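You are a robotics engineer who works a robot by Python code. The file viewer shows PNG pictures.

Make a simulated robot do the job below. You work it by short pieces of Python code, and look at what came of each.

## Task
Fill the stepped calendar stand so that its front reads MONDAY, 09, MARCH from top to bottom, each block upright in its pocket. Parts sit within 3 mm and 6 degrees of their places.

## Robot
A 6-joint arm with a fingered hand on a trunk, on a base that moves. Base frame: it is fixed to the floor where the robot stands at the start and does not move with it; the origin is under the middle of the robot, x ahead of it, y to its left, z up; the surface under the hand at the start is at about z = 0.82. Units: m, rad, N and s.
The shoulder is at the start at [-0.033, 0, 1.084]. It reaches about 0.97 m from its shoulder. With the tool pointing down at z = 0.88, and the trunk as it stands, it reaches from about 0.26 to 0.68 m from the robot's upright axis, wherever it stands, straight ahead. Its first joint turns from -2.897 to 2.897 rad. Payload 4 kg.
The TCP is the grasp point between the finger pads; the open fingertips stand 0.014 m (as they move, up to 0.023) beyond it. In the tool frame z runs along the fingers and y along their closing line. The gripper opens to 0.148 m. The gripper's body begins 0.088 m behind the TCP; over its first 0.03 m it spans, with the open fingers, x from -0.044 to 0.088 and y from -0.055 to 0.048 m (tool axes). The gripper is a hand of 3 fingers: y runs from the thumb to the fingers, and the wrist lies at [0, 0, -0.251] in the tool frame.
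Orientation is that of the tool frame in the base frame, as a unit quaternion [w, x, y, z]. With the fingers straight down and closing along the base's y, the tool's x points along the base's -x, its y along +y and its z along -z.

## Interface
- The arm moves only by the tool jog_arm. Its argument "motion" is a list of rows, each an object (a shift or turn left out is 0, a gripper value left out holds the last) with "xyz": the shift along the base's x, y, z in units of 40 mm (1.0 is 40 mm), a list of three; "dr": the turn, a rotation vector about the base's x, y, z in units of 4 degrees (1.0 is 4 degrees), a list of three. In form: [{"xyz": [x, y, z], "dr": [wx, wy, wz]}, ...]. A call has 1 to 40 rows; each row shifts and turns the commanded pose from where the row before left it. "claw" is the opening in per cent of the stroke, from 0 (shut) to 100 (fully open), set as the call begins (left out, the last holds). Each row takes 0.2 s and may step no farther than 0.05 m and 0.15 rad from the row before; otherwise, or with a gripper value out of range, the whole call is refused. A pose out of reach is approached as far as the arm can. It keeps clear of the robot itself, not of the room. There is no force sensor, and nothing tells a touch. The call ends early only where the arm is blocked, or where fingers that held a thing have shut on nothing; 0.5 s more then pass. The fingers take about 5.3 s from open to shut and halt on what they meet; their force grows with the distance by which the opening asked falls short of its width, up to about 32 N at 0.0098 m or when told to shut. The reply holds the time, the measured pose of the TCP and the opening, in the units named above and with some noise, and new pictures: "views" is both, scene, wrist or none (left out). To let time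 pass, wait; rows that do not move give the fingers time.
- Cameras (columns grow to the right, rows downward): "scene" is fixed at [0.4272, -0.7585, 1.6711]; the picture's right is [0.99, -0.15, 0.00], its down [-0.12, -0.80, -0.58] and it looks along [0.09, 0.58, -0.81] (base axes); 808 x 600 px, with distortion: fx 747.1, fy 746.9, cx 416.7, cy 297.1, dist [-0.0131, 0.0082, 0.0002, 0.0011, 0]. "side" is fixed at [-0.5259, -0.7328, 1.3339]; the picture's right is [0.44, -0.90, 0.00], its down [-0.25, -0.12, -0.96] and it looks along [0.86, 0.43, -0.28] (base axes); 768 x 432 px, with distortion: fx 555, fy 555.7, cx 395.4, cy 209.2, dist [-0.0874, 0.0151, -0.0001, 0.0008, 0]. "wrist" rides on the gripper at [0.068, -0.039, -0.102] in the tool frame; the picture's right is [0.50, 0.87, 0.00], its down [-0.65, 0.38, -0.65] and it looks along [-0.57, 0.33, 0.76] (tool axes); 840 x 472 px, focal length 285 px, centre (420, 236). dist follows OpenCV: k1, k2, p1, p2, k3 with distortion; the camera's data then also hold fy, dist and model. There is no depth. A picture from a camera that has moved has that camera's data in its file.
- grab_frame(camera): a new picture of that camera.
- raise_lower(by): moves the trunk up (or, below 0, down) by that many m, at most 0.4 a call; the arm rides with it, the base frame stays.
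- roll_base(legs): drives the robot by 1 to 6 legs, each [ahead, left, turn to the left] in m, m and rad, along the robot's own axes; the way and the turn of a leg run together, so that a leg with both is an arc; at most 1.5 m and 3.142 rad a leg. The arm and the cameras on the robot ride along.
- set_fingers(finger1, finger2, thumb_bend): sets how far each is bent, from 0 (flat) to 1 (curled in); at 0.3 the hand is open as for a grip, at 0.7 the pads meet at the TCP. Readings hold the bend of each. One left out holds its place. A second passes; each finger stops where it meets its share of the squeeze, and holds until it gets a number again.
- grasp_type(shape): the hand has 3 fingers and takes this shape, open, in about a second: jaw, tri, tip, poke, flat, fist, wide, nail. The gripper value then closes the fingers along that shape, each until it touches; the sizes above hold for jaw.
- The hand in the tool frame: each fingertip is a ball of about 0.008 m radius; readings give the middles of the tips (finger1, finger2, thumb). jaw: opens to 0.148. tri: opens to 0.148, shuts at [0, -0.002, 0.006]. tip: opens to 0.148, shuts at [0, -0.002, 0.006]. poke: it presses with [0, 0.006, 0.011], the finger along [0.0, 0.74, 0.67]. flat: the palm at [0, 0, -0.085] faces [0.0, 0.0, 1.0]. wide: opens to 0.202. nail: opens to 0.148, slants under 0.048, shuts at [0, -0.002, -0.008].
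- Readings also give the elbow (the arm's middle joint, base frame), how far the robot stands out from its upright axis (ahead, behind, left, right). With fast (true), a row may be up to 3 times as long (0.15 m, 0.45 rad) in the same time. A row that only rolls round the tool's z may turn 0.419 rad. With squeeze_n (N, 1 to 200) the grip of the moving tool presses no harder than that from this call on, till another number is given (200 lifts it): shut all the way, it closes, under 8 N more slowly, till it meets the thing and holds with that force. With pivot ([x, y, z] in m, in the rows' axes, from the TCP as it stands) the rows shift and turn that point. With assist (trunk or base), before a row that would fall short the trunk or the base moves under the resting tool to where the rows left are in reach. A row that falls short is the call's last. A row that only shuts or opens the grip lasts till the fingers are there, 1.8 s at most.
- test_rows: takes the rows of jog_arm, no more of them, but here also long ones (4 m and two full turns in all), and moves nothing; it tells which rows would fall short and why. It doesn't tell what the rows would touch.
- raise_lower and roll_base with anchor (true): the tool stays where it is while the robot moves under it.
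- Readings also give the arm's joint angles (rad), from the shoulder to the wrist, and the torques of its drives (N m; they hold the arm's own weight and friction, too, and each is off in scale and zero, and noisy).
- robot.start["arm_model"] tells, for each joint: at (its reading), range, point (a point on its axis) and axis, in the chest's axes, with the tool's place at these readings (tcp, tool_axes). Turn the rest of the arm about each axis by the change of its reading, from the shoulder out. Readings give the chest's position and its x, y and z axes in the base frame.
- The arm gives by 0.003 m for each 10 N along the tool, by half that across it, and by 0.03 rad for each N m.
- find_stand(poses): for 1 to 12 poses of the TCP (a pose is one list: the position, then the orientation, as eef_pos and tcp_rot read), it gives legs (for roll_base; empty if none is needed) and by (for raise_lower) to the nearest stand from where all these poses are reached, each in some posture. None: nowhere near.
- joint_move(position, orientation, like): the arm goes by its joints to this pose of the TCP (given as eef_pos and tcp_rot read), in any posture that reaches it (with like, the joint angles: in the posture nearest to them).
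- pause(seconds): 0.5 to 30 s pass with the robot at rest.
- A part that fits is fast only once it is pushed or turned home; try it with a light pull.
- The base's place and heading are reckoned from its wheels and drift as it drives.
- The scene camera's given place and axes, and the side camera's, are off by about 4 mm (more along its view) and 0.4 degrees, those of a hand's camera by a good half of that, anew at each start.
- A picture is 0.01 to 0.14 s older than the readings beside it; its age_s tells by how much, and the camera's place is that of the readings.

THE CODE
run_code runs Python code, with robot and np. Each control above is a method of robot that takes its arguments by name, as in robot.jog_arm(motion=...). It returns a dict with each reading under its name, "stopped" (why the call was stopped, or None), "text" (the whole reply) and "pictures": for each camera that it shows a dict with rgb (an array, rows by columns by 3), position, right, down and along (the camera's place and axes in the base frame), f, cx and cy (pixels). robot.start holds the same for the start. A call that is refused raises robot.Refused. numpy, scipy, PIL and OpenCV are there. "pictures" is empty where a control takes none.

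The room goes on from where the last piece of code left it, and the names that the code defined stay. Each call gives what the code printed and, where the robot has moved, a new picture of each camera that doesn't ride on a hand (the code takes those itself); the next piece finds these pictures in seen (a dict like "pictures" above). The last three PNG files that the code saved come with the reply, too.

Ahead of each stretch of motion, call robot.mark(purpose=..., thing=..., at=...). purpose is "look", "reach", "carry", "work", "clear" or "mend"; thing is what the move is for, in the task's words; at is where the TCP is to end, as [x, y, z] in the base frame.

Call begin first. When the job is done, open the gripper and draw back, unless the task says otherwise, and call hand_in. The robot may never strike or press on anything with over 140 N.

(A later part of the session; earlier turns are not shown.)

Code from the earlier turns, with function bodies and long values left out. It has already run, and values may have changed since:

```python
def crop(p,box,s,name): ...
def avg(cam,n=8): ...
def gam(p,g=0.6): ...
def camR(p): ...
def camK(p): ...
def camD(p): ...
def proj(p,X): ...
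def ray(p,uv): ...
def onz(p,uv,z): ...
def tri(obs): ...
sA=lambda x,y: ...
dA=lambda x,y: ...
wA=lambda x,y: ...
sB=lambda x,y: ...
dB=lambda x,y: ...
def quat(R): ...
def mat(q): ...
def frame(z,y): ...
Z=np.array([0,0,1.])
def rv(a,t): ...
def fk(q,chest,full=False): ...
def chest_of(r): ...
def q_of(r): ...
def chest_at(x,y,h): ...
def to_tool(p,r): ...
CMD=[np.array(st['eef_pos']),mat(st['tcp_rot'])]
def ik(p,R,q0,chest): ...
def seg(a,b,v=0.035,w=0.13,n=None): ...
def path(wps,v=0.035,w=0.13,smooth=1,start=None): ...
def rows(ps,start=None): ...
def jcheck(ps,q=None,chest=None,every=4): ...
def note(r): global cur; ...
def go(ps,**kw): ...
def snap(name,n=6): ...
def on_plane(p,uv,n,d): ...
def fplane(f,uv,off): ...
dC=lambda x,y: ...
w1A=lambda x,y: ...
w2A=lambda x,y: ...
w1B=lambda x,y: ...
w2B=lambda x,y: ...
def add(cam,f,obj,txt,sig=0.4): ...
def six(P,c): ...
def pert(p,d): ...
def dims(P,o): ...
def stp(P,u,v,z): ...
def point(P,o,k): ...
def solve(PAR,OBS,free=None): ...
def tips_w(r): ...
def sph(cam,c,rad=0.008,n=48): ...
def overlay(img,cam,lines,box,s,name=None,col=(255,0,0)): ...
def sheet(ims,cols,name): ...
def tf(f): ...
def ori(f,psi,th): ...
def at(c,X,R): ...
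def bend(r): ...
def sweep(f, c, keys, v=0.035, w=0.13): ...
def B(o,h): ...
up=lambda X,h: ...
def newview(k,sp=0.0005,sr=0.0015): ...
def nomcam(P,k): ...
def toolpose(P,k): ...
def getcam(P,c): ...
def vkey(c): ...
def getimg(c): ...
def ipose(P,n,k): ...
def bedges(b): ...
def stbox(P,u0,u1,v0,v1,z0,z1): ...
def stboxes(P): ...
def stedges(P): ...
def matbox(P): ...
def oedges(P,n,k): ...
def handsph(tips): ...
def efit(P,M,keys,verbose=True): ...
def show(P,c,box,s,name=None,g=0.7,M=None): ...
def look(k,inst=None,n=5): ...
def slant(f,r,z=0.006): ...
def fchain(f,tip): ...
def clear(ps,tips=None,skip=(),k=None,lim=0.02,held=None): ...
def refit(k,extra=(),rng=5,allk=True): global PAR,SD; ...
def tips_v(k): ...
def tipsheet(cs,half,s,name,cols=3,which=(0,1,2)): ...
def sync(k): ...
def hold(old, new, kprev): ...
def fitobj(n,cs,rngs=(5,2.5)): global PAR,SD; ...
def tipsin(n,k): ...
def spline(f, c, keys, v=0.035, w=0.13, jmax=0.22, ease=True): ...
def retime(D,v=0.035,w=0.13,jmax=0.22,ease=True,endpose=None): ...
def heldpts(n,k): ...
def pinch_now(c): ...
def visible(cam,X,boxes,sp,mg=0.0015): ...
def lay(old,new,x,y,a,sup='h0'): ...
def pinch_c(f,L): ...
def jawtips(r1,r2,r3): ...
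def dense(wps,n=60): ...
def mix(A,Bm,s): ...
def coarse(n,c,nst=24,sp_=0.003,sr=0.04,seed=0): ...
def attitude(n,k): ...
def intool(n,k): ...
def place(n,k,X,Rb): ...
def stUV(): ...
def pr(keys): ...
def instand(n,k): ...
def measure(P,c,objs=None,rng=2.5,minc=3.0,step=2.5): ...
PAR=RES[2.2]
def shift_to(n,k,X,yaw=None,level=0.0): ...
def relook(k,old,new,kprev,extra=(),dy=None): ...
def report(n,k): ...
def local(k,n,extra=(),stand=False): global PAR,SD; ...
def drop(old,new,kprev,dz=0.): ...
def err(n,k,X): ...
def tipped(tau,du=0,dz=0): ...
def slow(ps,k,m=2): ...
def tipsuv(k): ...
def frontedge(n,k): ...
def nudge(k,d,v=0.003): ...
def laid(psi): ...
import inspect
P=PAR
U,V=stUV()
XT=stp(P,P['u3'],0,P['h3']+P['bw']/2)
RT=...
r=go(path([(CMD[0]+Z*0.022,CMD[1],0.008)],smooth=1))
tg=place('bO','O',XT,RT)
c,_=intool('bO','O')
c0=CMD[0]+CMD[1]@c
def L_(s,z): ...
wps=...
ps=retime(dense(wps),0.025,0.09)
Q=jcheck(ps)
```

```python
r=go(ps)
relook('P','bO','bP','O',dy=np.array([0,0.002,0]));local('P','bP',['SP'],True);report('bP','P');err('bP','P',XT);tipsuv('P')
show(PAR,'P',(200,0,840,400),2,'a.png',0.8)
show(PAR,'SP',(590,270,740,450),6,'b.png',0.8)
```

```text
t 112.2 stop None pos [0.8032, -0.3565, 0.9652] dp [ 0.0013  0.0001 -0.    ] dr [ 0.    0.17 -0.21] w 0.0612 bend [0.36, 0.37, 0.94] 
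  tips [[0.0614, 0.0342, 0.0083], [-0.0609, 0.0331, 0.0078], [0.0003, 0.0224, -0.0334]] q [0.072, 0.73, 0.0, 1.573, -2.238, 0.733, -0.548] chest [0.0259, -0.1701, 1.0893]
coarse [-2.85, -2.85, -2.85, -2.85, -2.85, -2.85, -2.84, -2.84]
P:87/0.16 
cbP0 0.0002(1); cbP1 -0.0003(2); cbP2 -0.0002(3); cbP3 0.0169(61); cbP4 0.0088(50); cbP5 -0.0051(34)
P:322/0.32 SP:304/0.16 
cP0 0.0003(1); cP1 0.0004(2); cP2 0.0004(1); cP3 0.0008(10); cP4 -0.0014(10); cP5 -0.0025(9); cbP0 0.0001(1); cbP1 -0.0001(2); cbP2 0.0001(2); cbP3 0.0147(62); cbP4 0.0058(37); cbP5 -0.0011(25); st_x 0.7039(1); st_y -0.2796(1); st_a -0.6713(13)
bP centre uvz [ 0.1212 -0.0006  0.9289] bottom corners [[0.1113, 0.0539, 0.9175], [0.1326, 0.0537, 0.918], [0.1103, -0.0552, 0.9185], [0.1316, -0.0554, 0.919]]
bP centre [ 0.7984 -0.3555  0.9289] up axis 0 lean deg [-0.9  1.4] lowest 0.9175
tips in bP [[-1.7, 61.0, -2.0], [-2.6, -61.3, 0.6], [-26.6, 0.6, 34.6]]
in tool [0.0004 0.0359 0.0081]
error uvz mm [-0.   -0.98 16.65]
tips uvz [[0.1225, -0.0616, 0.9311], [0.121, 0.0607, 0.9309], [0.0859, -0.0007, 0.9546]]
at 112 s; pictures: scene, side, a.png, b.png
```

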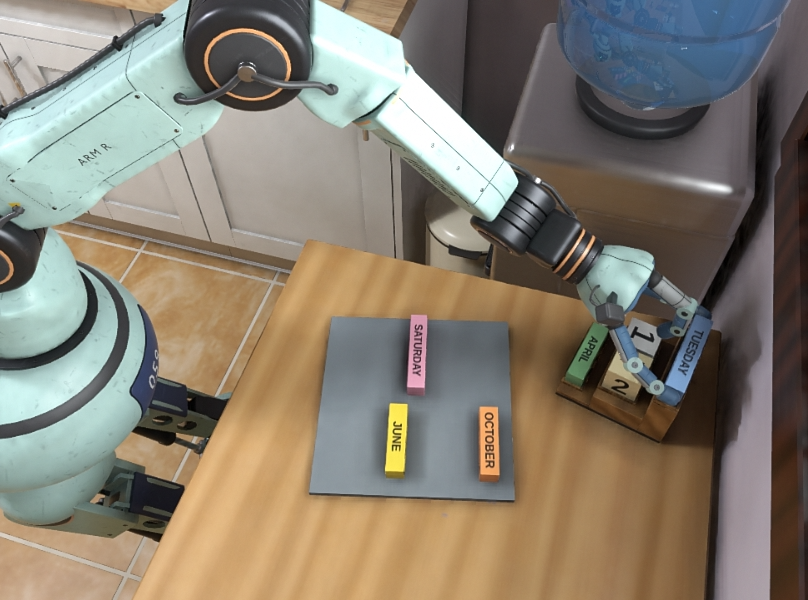

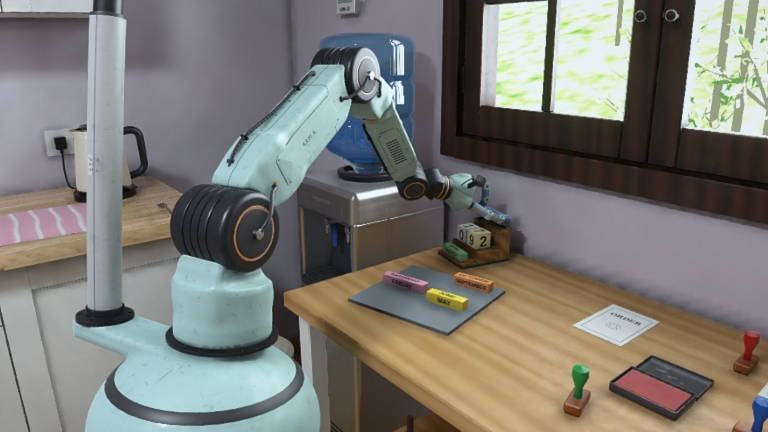

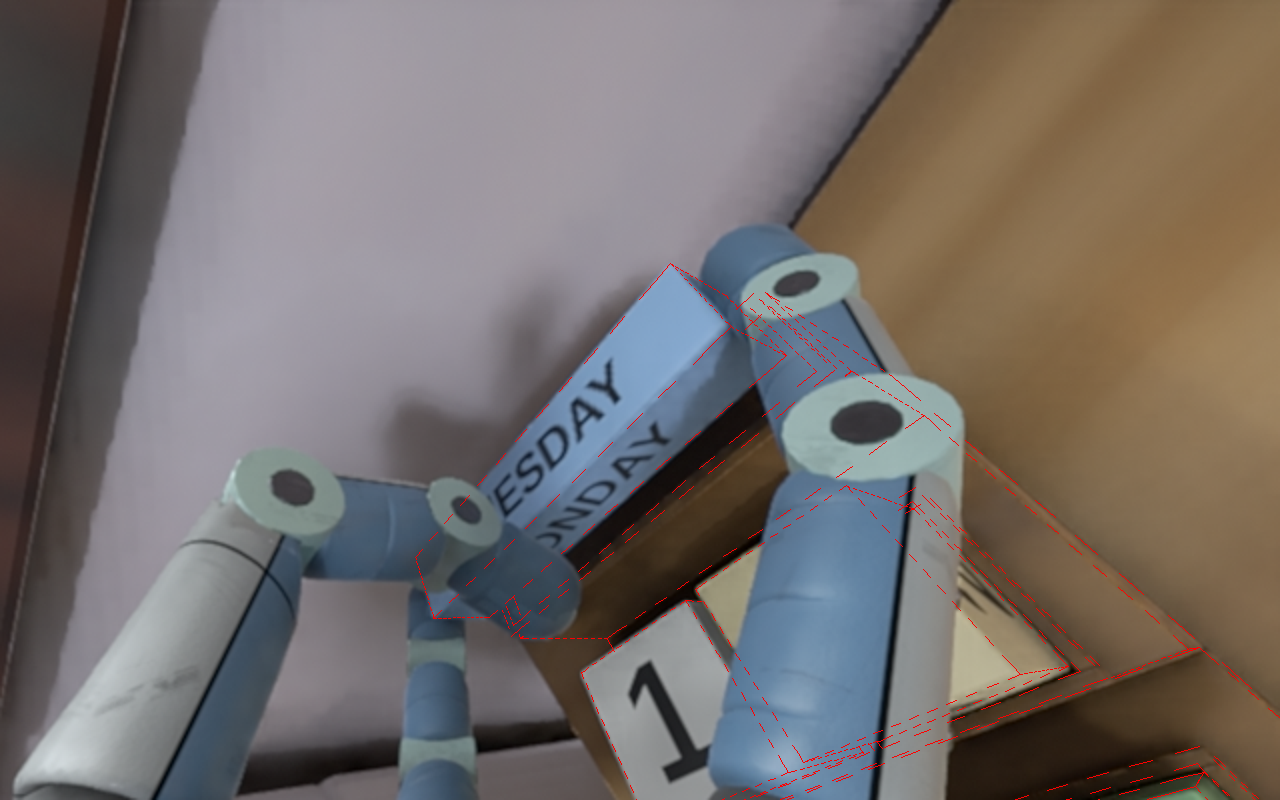

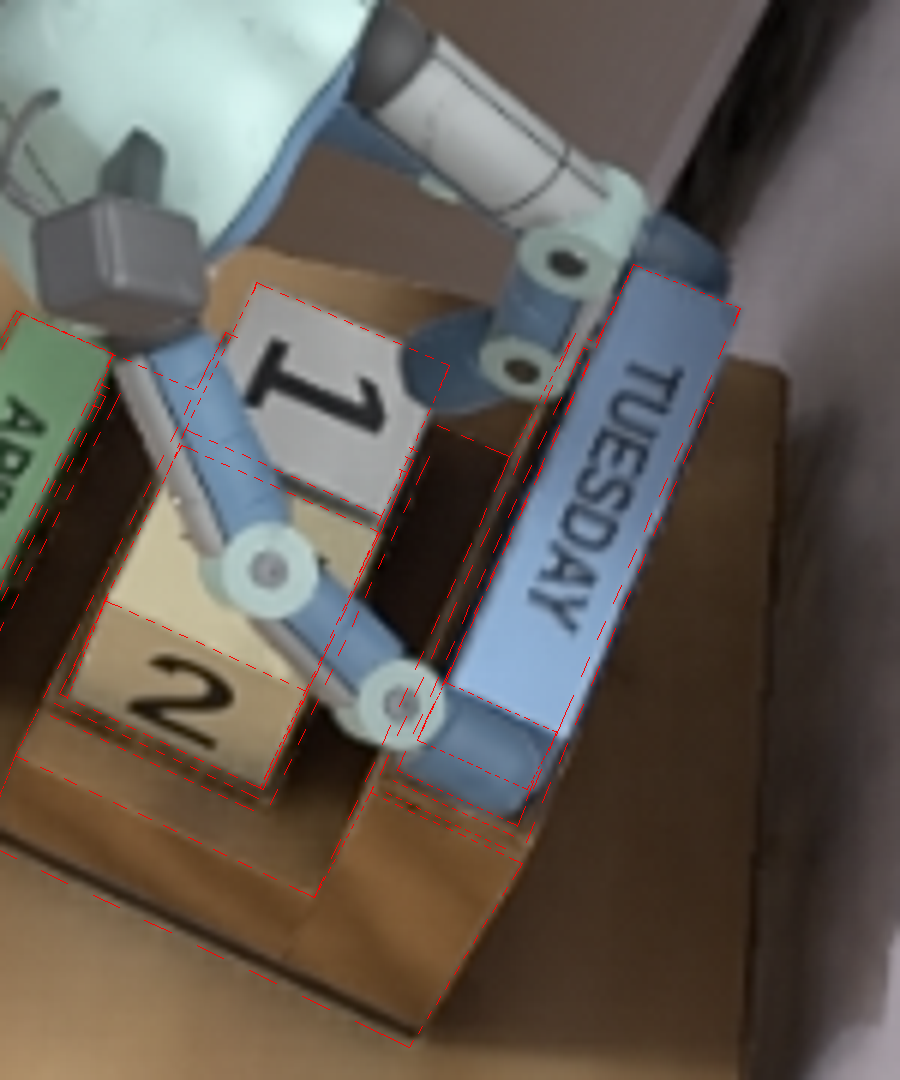

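```python
local('P','bP',['SP','SO'],True);report('bP','P');err('bP','P',stp(PAR,PAR['u3'],0,PAR['h3']+PAR['bw']/2))
show(PAR,'SO',(635,315,725,430),10,'a.png',0.6)
show(PAR,'P',(440,120,700,340),5,'b.png',0.6)
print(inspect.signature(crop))
```

```text
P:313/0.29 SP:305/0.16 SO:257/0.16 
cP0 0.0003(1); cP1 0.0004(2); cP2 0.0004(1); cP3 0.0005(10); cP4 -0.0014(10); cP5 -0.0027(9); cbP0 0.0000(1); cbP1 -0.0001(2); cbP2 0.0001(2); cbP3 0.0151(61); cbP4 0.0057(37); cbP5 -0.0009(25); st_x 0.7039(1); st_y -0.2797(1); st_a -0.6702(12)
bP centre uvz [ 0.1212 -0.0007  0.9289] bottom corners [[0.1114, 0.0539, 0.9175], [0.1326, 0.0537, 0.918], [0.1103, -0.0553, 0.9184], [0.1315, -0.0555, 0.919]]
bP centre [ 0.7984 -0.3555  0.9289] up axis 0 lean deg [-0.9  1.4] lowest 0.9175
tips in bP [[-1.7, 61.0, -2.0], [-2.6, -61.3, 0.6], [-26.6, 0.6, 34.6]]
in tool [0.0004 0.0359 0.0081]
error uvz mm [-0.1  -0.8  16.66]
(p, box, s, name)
at 112 s; pictures: a.png, b.png
```

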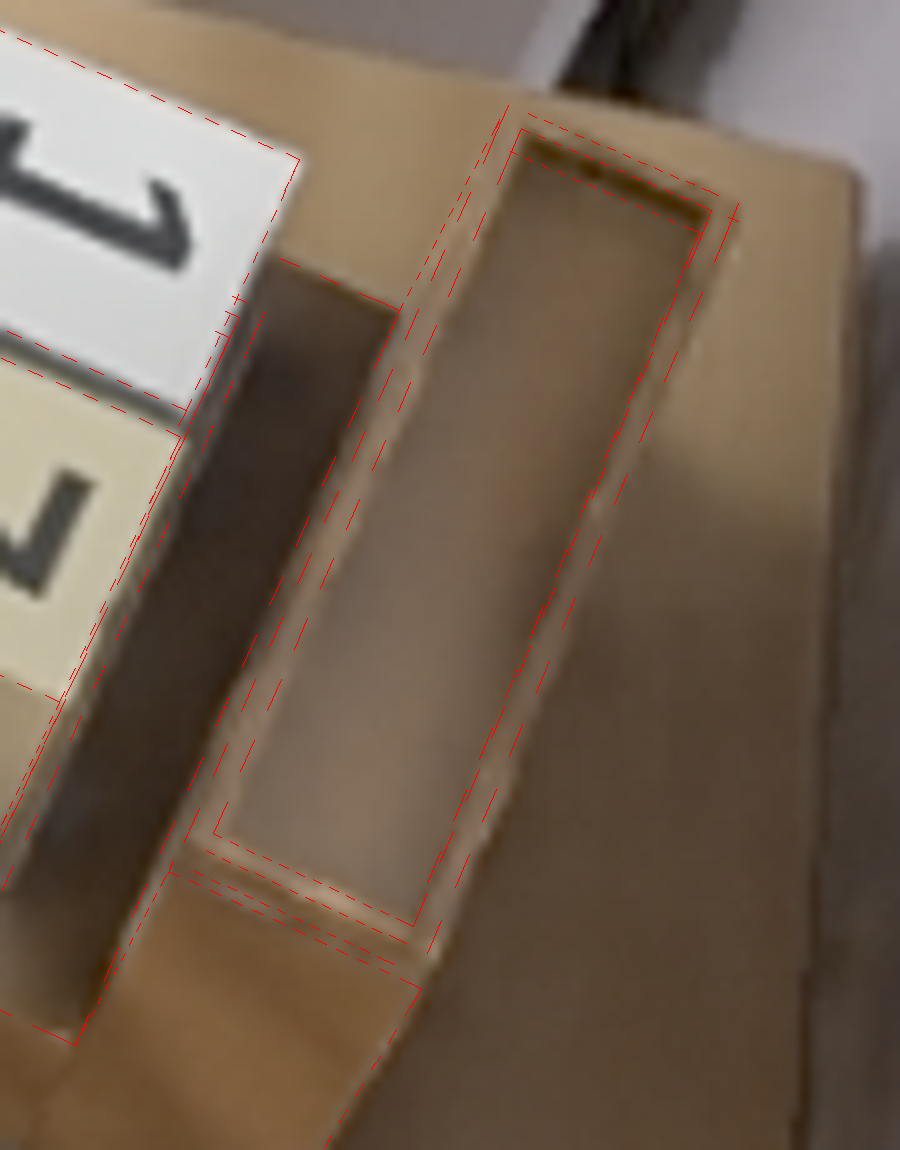

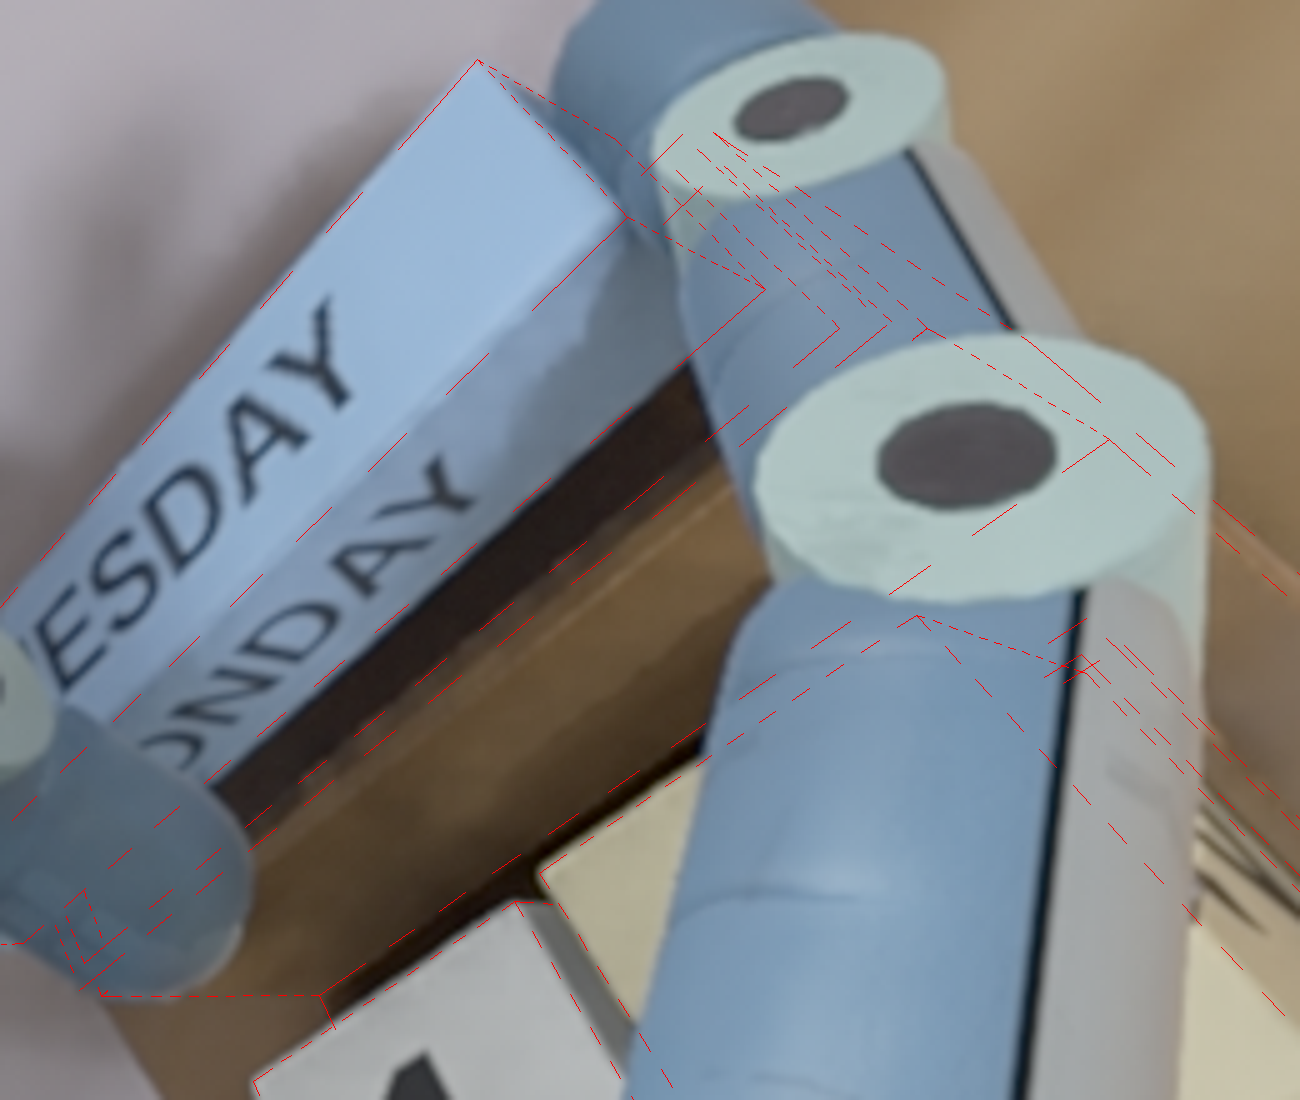

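```python
P=PAR;U,V=stUV();XT=stp(P,P['u3'],0,P['h3']+P['bw']/2)
sync('P');t2=shift_to('bP','P',XT+Z*0.0068+U*0.0001,yaw=P['st_a'],level=0.8)
ps=path([(t2[0],t2[1],0.004)],smooth=0);clear(ps,held=heldpts('bP','P'))
r=go(ps)
relook('Q','bP','bQ','P');local('Q','bQ',['SQ','SO'],True);report('bQ','Q');P=PAR;XT=stp(P,P['u3'],0,P['h3']+P['bw']/2);err('bQ','Q',XT);tipsuv('Q')
print('pocket u',P['u3']-P['a3']/2+P['t'],P['u3']+P['a3']/2-P['t'],'v',P['l3']/2-P['t'])
show(PAR,'Q',(440,120,700,340),5,'a.png',0.6)
show(PAR,'SQ',(635,305,725,430),9,'b.png',0.6)
```

```text
clear mm: {'st2': (np.float64(6.6), 'held', 2), 'st12': (np.float64(2.1), 'held', 2), 'st13': (np.float64(2.1), 'held', 2), 'st14': (np.float64(2.1), 'held', 2), 'st15': (np.float64(2.0), 'held', 2)}
t 113.3 stop None pos [0.8038, -0.3553, 0.9564] dp [0.0009 0.002  0.0008] dr [ 0.1  -0.24 -0.03] w 0.0612 bend [0.36, 0.37, 0.92] 
  tips [[0.0614, 0.0342, 0.0083], [-0.0609, 0.0331, 0.0078], [0.0003, 0.0224, -0.0334]] q [0.075, 0.742, 0.0, 1.567, -2.251, 0.716, -0.527] chest [0.0256, -0.1701, 1.0893]
coarse [-2.97, -2.97, -2.97, -2.97, -2.97, -2.97, -2.96, -2.96]
Q:68/0.17 
cbQ0 -0.0000(1); cbQ1 0.0001(2); cbQ2 0.0002(3); cbQ3 0.0061(61); cbQ4 -0.0020(44); cbQ5 -0.0004(35)
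Q:273/0.34 SQ:294/0.14 SO:257/0.15 
cQ0 0.0003(2); cQ1 -0.0005(2); cQ2 -0.0003(2); cQ3 -0.0017(12); cQ4 0.0006(11); cQ5 -0.0048(9); cbQ0 -0.0001(1); cbQ1 0.0002(2); cbQ2 0.0004(3); cbQ3 0.0043(90); cbQ4 0.0000(48); cbQ5 0.0008(30); st_x 0.7038(1); st_y -0.2799(1); st_a -0.6682(13)
bQ centre uvz [0.1209 0.0012 0.9187] bottom corners [[0.1104, -0.0534, 0.9079], [0.1317, -0.0533, 0.908], [0.1101, 0.0558, 0.9082], [0.1313, 0.0558, 0.9083]]
bQ centre [ 0.7994 -0.3539  0.9187] up axis 0 lean deg [-0.3 -0. ] lowest 0.9079
tips in bQ [[-2.0, 61.1, -1.6], [-2.6, -61.2, 0.6], [-26.6, 0.4, 34.9]]
in tool [0.0003 0.036  0.0083]
error uvz mm [-0.65  1.21  6.52]
tips uvz [[0.1226, -0.0599, 0.9206], [0.1201, 0.0624, 0.9215], [0.0859, 0.0006, 0.9453]]
pocket u 0.10973972485101316 0.13333430852373784 v 0.05559654117556751
at 113 s; pictures: scene, side, a.png, b.png
```

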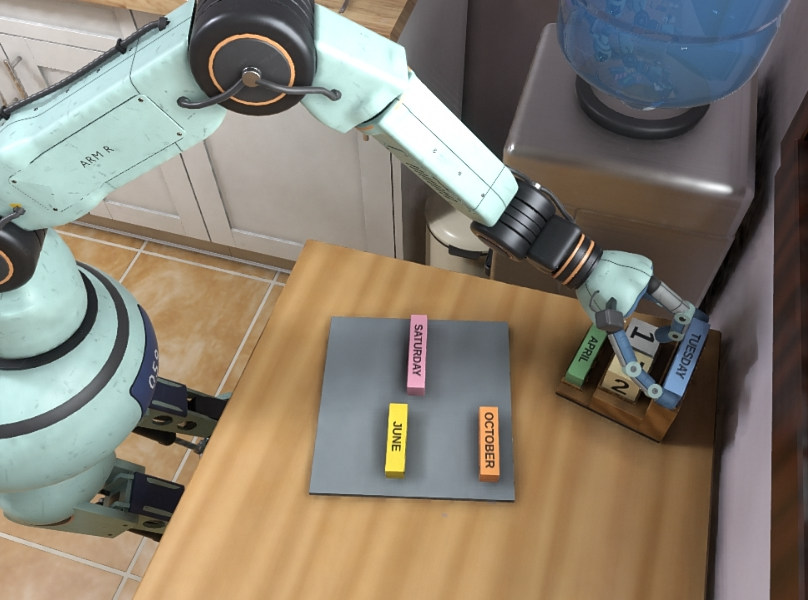

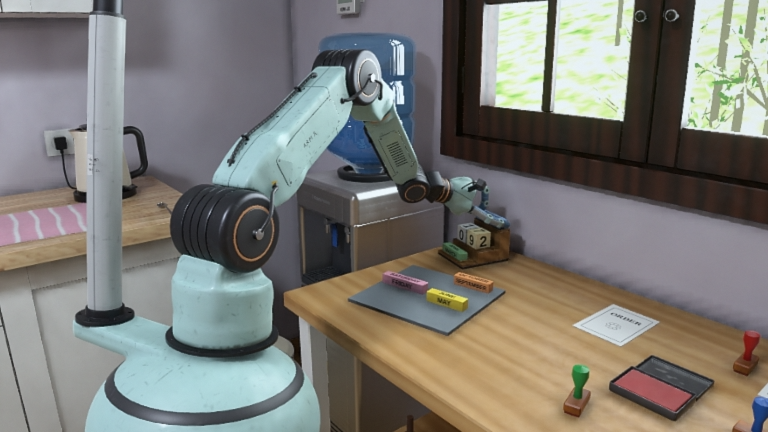

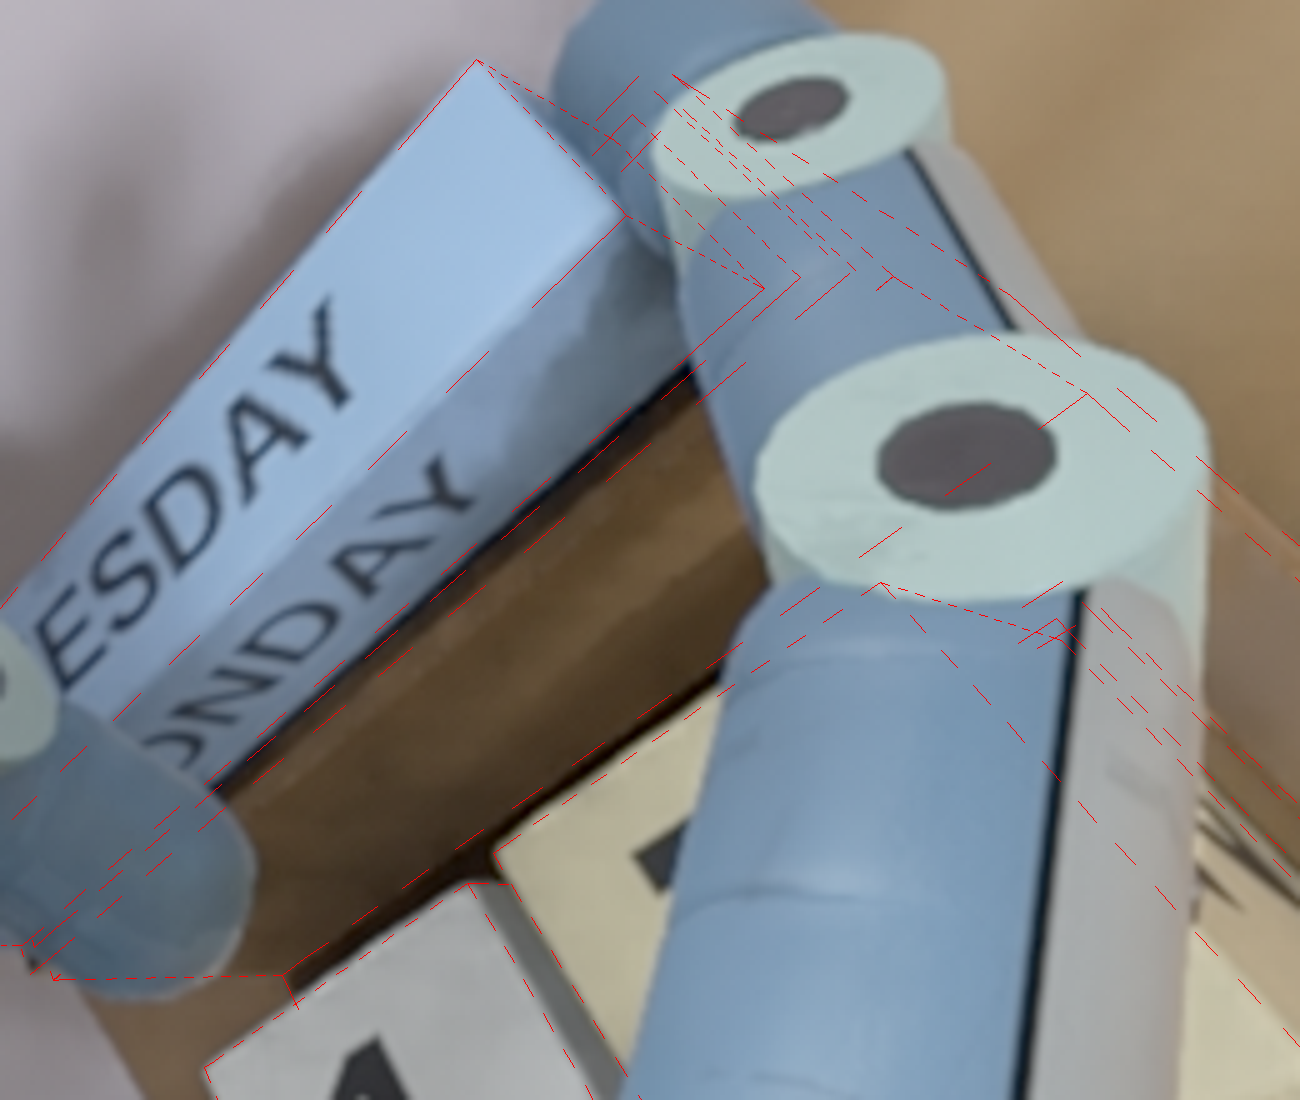

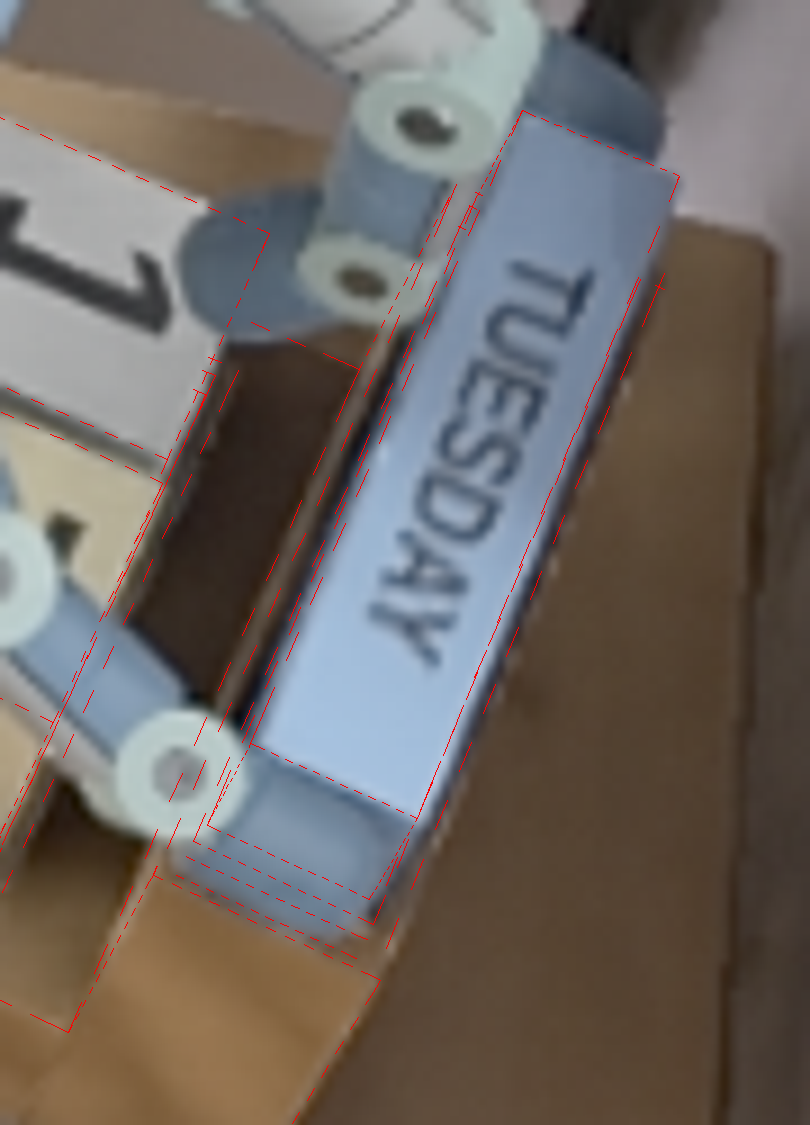

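```python
r=nudge('Q',[0.0007,-0.0011,-0.0005])
relook('R','bQ','bR','Q');local('R','bR',['SR','SO'],True);report('bR','R');P=PAR;XT=stp(P,P['u3'],0,P['h3']+P['bw']/2);err('bR','R',XT);tipsuv('R')
show(PAR,'R',(440,120,700,340),5,'a.png',0.6)
show(PAR,'SR',(635,305,725,430),9,'b.png',0.6)
```

```text
t 113.9 stop None pos [0.803, -0.3569, 0.9555] dp [0.0004 0.0004 0.0005] dr [ 0.17 -0.12 -0.06] w 0.0612 bend [0.36, 0.37, 0.94] 
  tips [[0.0614, 0.0342, 0.0083], [-0.0609, 0.0331, 0.0078], [0.0003, 0.0224, -0.0334]] q [0.079, 0.742, 0.0, 1.567, -2.257, 0.714, -0.524] chest [0.0256, -0.1701, 1.0893]
coarse [-2.94, -2.94, -2.94, -2.94, -2.93, -2.93, -2.93, -2.93]
R:88/0.14 
cbR0 -0.0000(1); cbR1 0.0001(2); cbR2 0.0002(3); cbR3 0.0081(59); cbR4 -0.0003(48); cbR5 -0.0002(33)
R:321/0.34 SR:296/0.15 SO:257/0.16 
cR0 0.0000(2); cR1 0.0001(2); cR2 0.0005(2); cR3 -0.0017(11); cR4 -0.0014(11); cR5 -0.0029(8); cbR0 -0.0001(1); cbR1 0.0002(2); cbR2 0.0004(2); cbR3 0.0043(61); cbR4 -0.0012(36); cbR5 0.0021(25); st_x 0.7037(1); st_y -0.2798(1); st_a -0.6691(12)
bR centre uvz [ 0.122  -0.0001  0.9187] bottom corners [[0.1117, -0.0547, 0.9079], [0.133, -0.0546, 0.9079], [0.111, 0.0544, 0.9084], [0.1322, 0.0546, 0.9084]]
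bR centre [ 0.7993 -0.3556  0.9187] up axis 0 lean deg [-0.2 -0.1] lowest 0.9079
tips in bR [[-2.0, 61.1, -1.6], [-2.5, -61.2, 0.5], [-26.6, 0.4, 34.9]]
in tool [0.0003 0.036  0.0083]
error uvz mm [ 0.45 -0.09  6.54]
tips uvz [[0.124, -0.0612, 0.9205], [0.1211, 0.0611, 0.9216], [0.0871, -0.0009, 0.9452]]
at 114 s; pictures: scene, side, a.png, b.png
```

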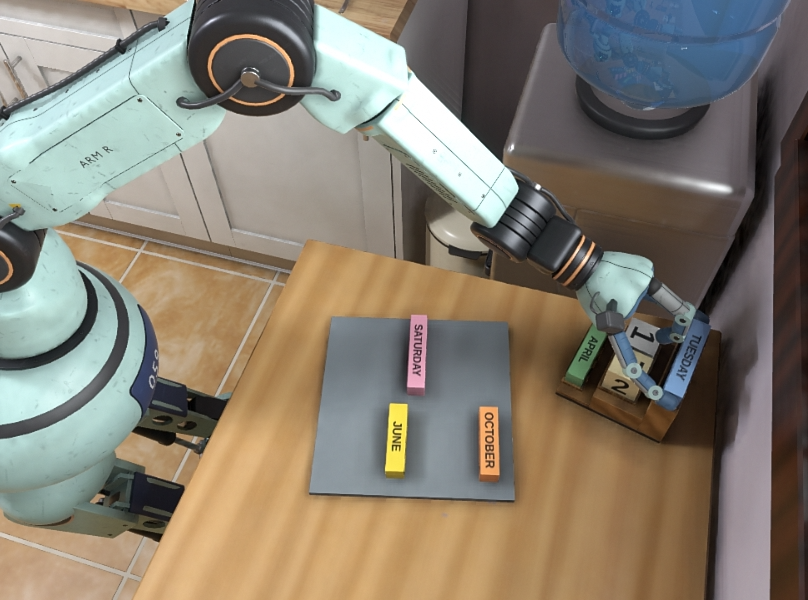

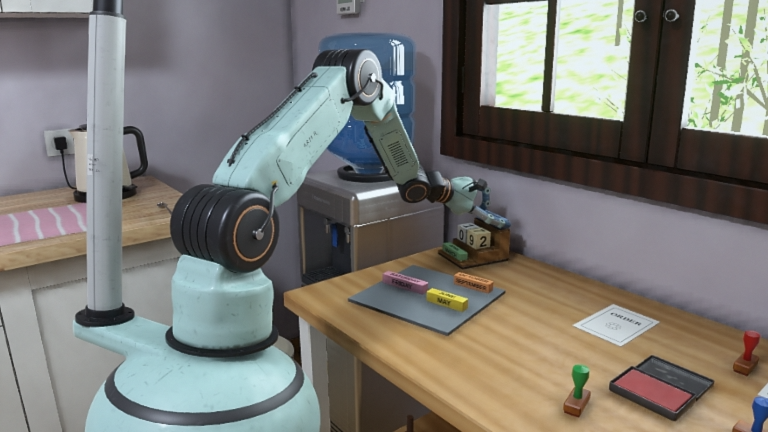

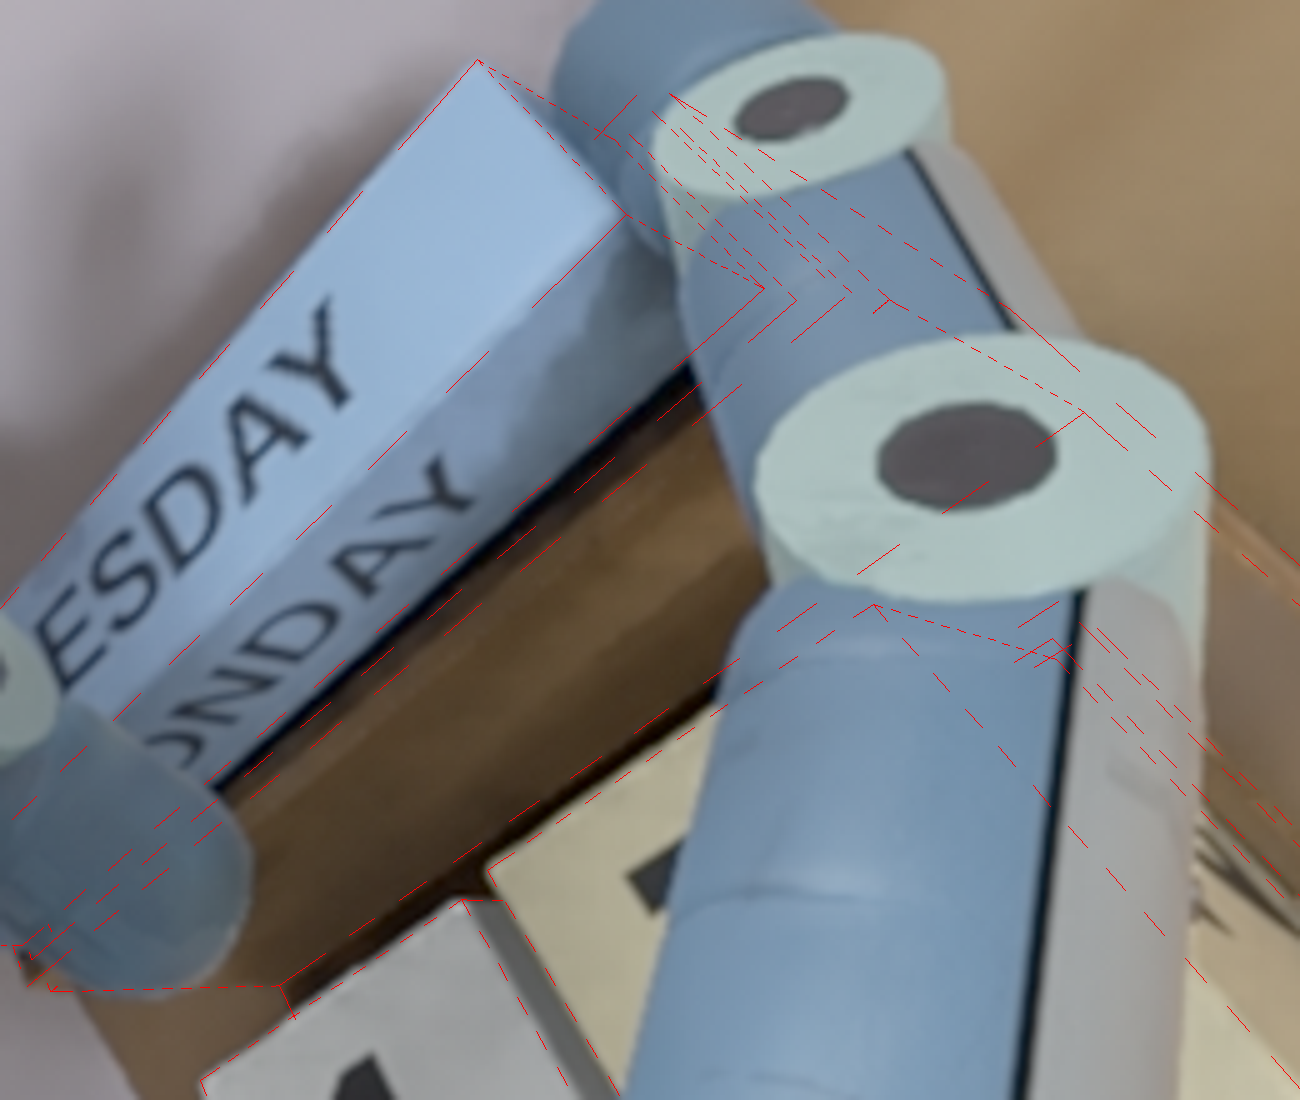

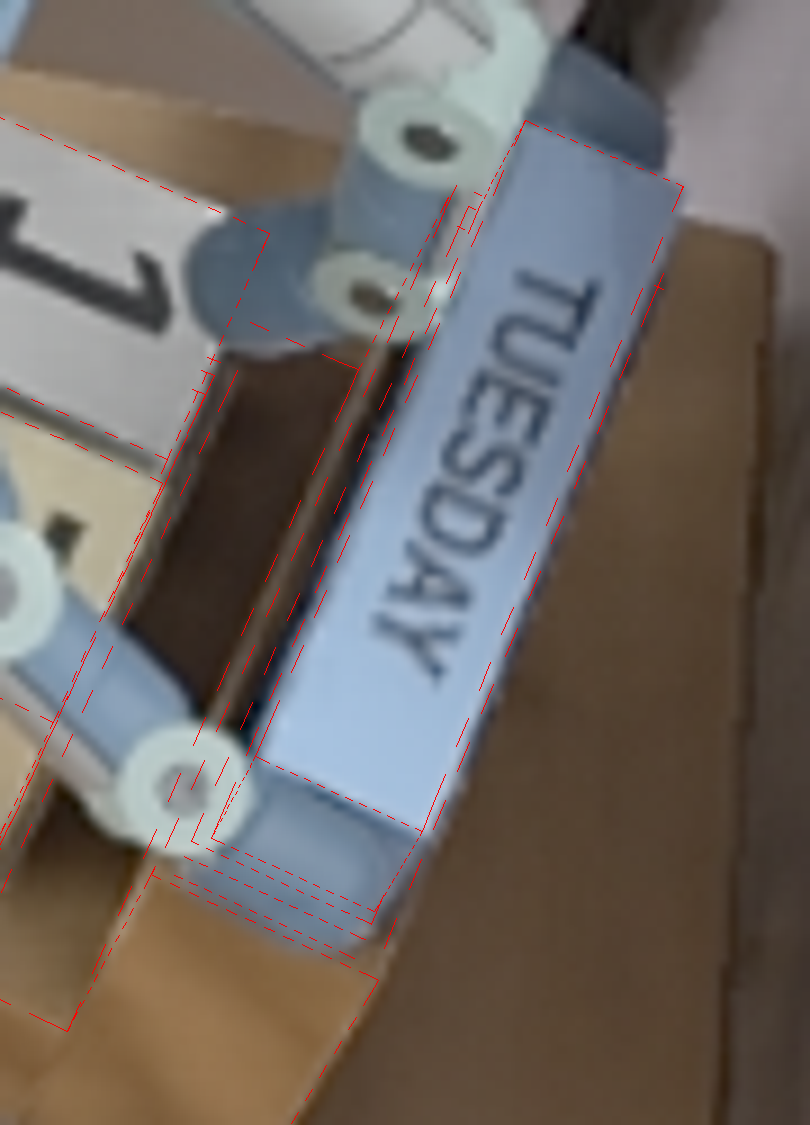

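```python
r=nudge('R',[-0.0003,0.0,-0.0043],0.0015)
relook('T','bR','bT','R');local('T','bT',['ST','SO'],True);report('bT','T');P=PAR;XT=stp(P,P['u3'],0,P['h3']+P['bw']/2);err('bT','T',XT);tipsuv('T');clear([toolpose(PAR,'T')])
show(PAR,'T',(440,120,700,340),5,'a.png',0.6)
show(PAR,'ST',(635,305,725,430),9,'b.png',0.6)
```

```text
t 114.9 stop None pos [0.8033, -0.3559, 0.9516] dp [0.0009 0.0016 0.0004] dr [ 0.09  0.04 -0.26] w 0.0611 bend [0.36, 0.37, 0.93] 
  tips [[0.0618, 0.0332, 0.0086], [-0.0609, 0.0331, 0.0078], [0.0003, 0.0224, -0.0334]] q [0.077, 0.749, 0.0, 1.569, -2.26, 0.719, -0.517] chest [0.0254, -0.17, 1.0893]
coarse [-2.74, -2.74, -2.74, -2.74, -2.74, -2.73, -2.73, -2.49]
T:62/0.12 
cbT0 -0.0002(1); cbT1 0.0001(2); cbT2 0.0010(5); cbT3 0.0685(121); cbT4 -0.0069(58); cbT5 0.0031(39)
T:302/0.20 ST:291/0.14 SO:257/0.16 
cT0 0.0004(2); cT1 0.0002(2); cT2 -0.0006(2); cT3 -0.0016(12); cT4 -0.0006(11); cT5 -0.0044(8); cbT0 0.0000(1); cbT1 -0.0002(2); cbT2 0.0004(2); cbT3 0.0765(66); cbT4 0.0015(38); cbT5 -0.0014(25); st_x 0.7036(1); st_y -0.2800(1); st_a -0.6665(12)
bT centre uvz [ 0.1212 -0.0006  0.9164] bottom corners [[0.1124, 0.0539, 0.9038], [0.1127, -0.0553, 0.9045], [0.1333, 0.054, 0.9074], [0.1337, -0.0552, 0.908]]
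bT centre [ 0.7985 -0.3555  0.9164] up axis 0 lean deg [-7.3  6.1] lowest 0.9038
tips in bT [[-0.2, 61.4, -1.8], [-1.4, -61.3, 0.6], [-30.2, 0.5, 30.7]]
in tool [0.0004 0.0341 0.0081]
error uvz mm [ 1.48 -0.66  4.34]
tips uvz [[0.1232, -0.062, 0.9172], [0.1202, 0.0607, 0.9173], [0.0859, -0.0011, 0.941]]
clear mm: {'st2': (np.float64(5.6), 'f1D', 0), 'st12': (np.float64(3.7), 'f2D', 0), 'st13': (np.float64(5.9), 'f1D', 0), 'st14': (np.float64(1.0), 'f1D', 0), 'st15': (np.float64(1.2), 'f2D', 0)}
at 115 s; pictures: scene, side, a.png, b.png
```

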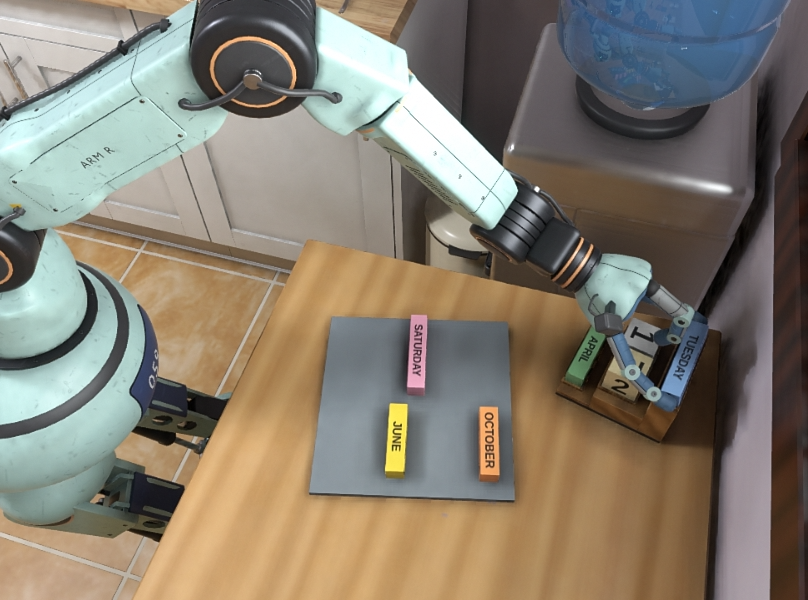

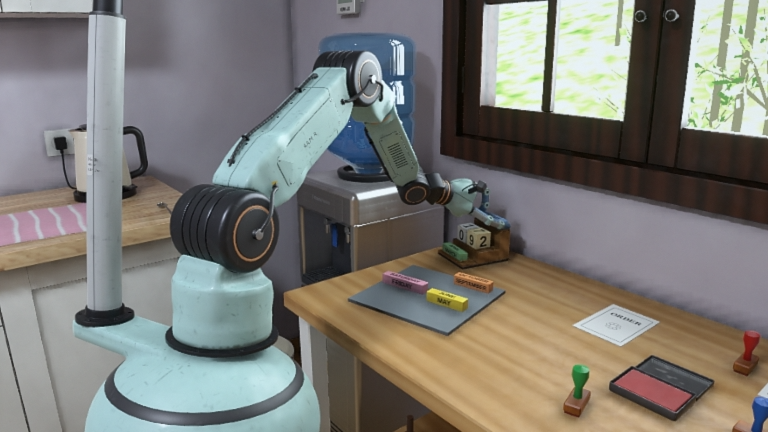

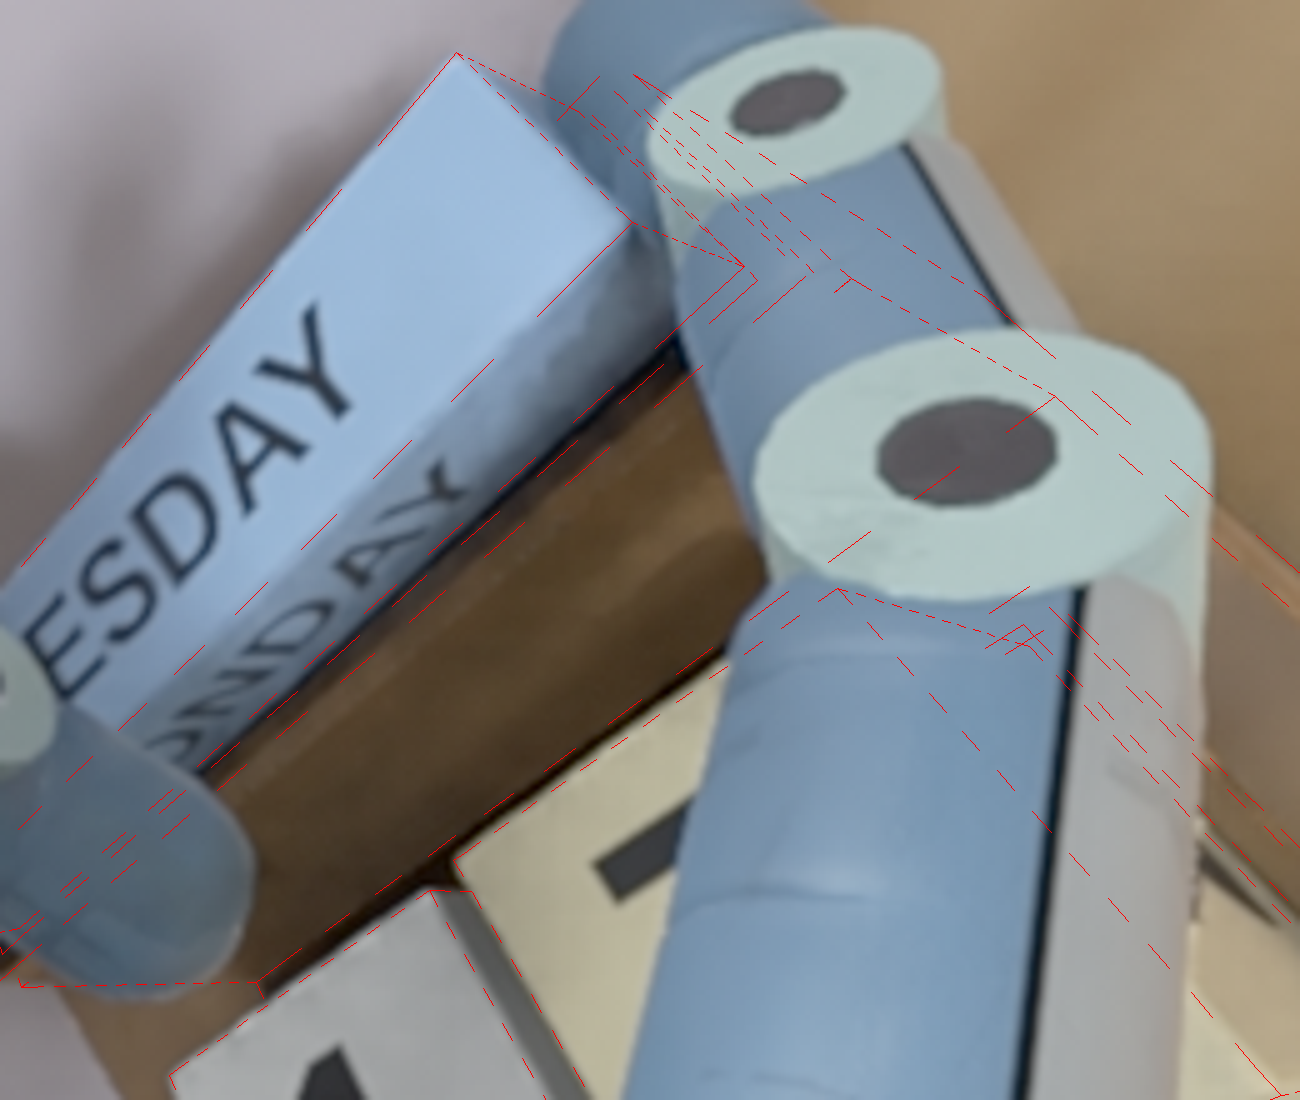

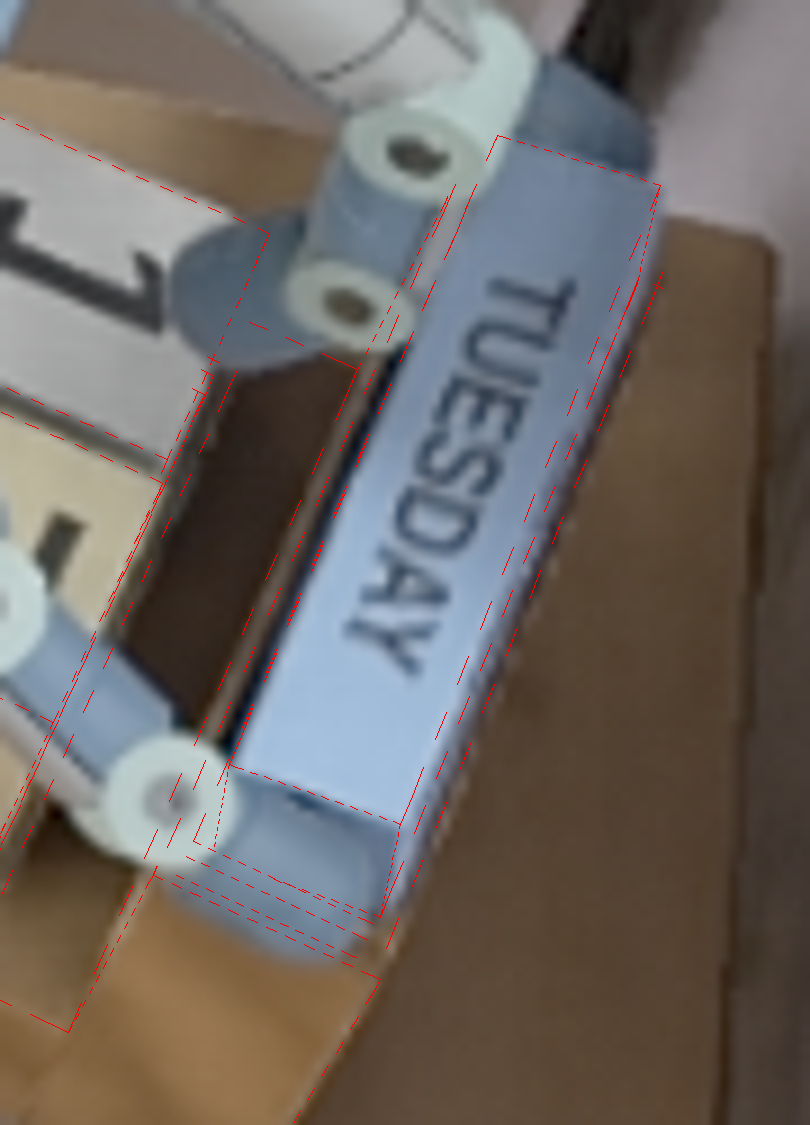

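```python
sync('T');U,V=stUV()
robot.mark(purpose='mend',thing='MONDAY block caught on the back rim of its pocket',at=(CMD[0]-U*0.0017-Z*0.0003).tolist())
r=go([(CMD[0]-U*0.0005+Z*0.0011+V*0.0001,CMD[1]),(CMD[0]-U*0.0017+Z*0.0010+V*0.0003,CMD[1]),(CMD[0]-U*0.0017+Z*0.0001+V*0.0003,CMD[1])])
relook('U','bT','bU','T');local('U','bU',['SU','SO'],True);report('bU','U');P=PAR;XT=stp(P,P['u3'],0,P['h3']+P['bw']/2);err('bU','U',XT);tipsuv('U');clear([toolpose(PAR,'U')])
show(PAR,'U',(440,120,700,340),5,'a.png',0.6)
show(PAR,'SU',(635,305,725,430),9,'b.png',0.6)
```

```text
t 115.7 stop None pos [0.8031, -0.3564, 0.9506] dp [ 0.0026 -0.0005 -0.0008] dr [ 0.14  0.05 -0.17] w 0.0611 bend [0.36, 0.37, 0.93] 
  tips [[0.0618, 0.0332, 0.0086], [-0.0609, 0.0331, 0.0078], [0.0003, 0.0224, -0.0334]] q [0.075, 0.749, 0.0, 1.573, -2.26, 0.724, -0.513] chest [0.0257, -0.1702, 1.0893]
coarse [-3.0, -3.0, -3.0, -3.0, -3.0, -3.0, -3.0, -2.99]
U:87/0.17 
cbU0 -0.0002(2); cbU1 0.0003(2); cbU2 0.0008(3); cbU3 0.0065(61); cbU4 0.0013(58); cbU5 0.0049(37)
U:230/0.43 SU:289/0.16 SO:257/0.18 
cU0 0.0003(2); cU1 0.0001(2); cU2 0.0013(2); cU3 0.0006(12); cU4 0.0011(11); cU5 0.0022(11); cbU0 -0.0002(2); cbU1 0.0004(2); cbU2 0.0008(4); cbU3 -0.0005(131); cbU4 0.0012(54); cbU5 0.0049(36); st_x 0.7029(1); st_y -0.2795(1); st_a -0.6553(13)
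bU centre uvz [0.1249 0.0012 0.9128] bottom corners [[0.1156, -0.0531, 0.8998], [0.1165, 0.0561, 0.9016], [0.1366, -0.0533, 0.9031], [0.1375, 0.0559, 0.9049]]
bU centre [ 0.8027 -0.3547  0.9128] up axis 0 lean deg [-7.6  4.7] lowest 0.8998
tips in bU [[-3.1, 61.8, -0.8], [-1.8, -60.9, 1.1], [-31.6, 0.3, 31.8]]
in tool [-0.0001  0.0352  0.0095]
error uvz mm [5.02 1.4  0.74]
tips uvz [[0.1248, -0.0606, 0.915], [0.124, 0.0621, 0.9154], [0.0886, 0.0008, 0.939]]
clear mm: {'cP': (np.float64(19.6), 'f1M', 0), 'st2': (np.float64(3.3), 'f1D', 0), 'st12': (np.float64(2.6), 'f1D', 0), 'st13': (np.float64(3.1), 'f1D', 0), 'st14': (np.float64(-1.5), 'f1D', 0), 'st15': (np.float64(-0.3), 'f2D', 0)}
at 116 s; pictures: scene, side, a.png, b.png
```

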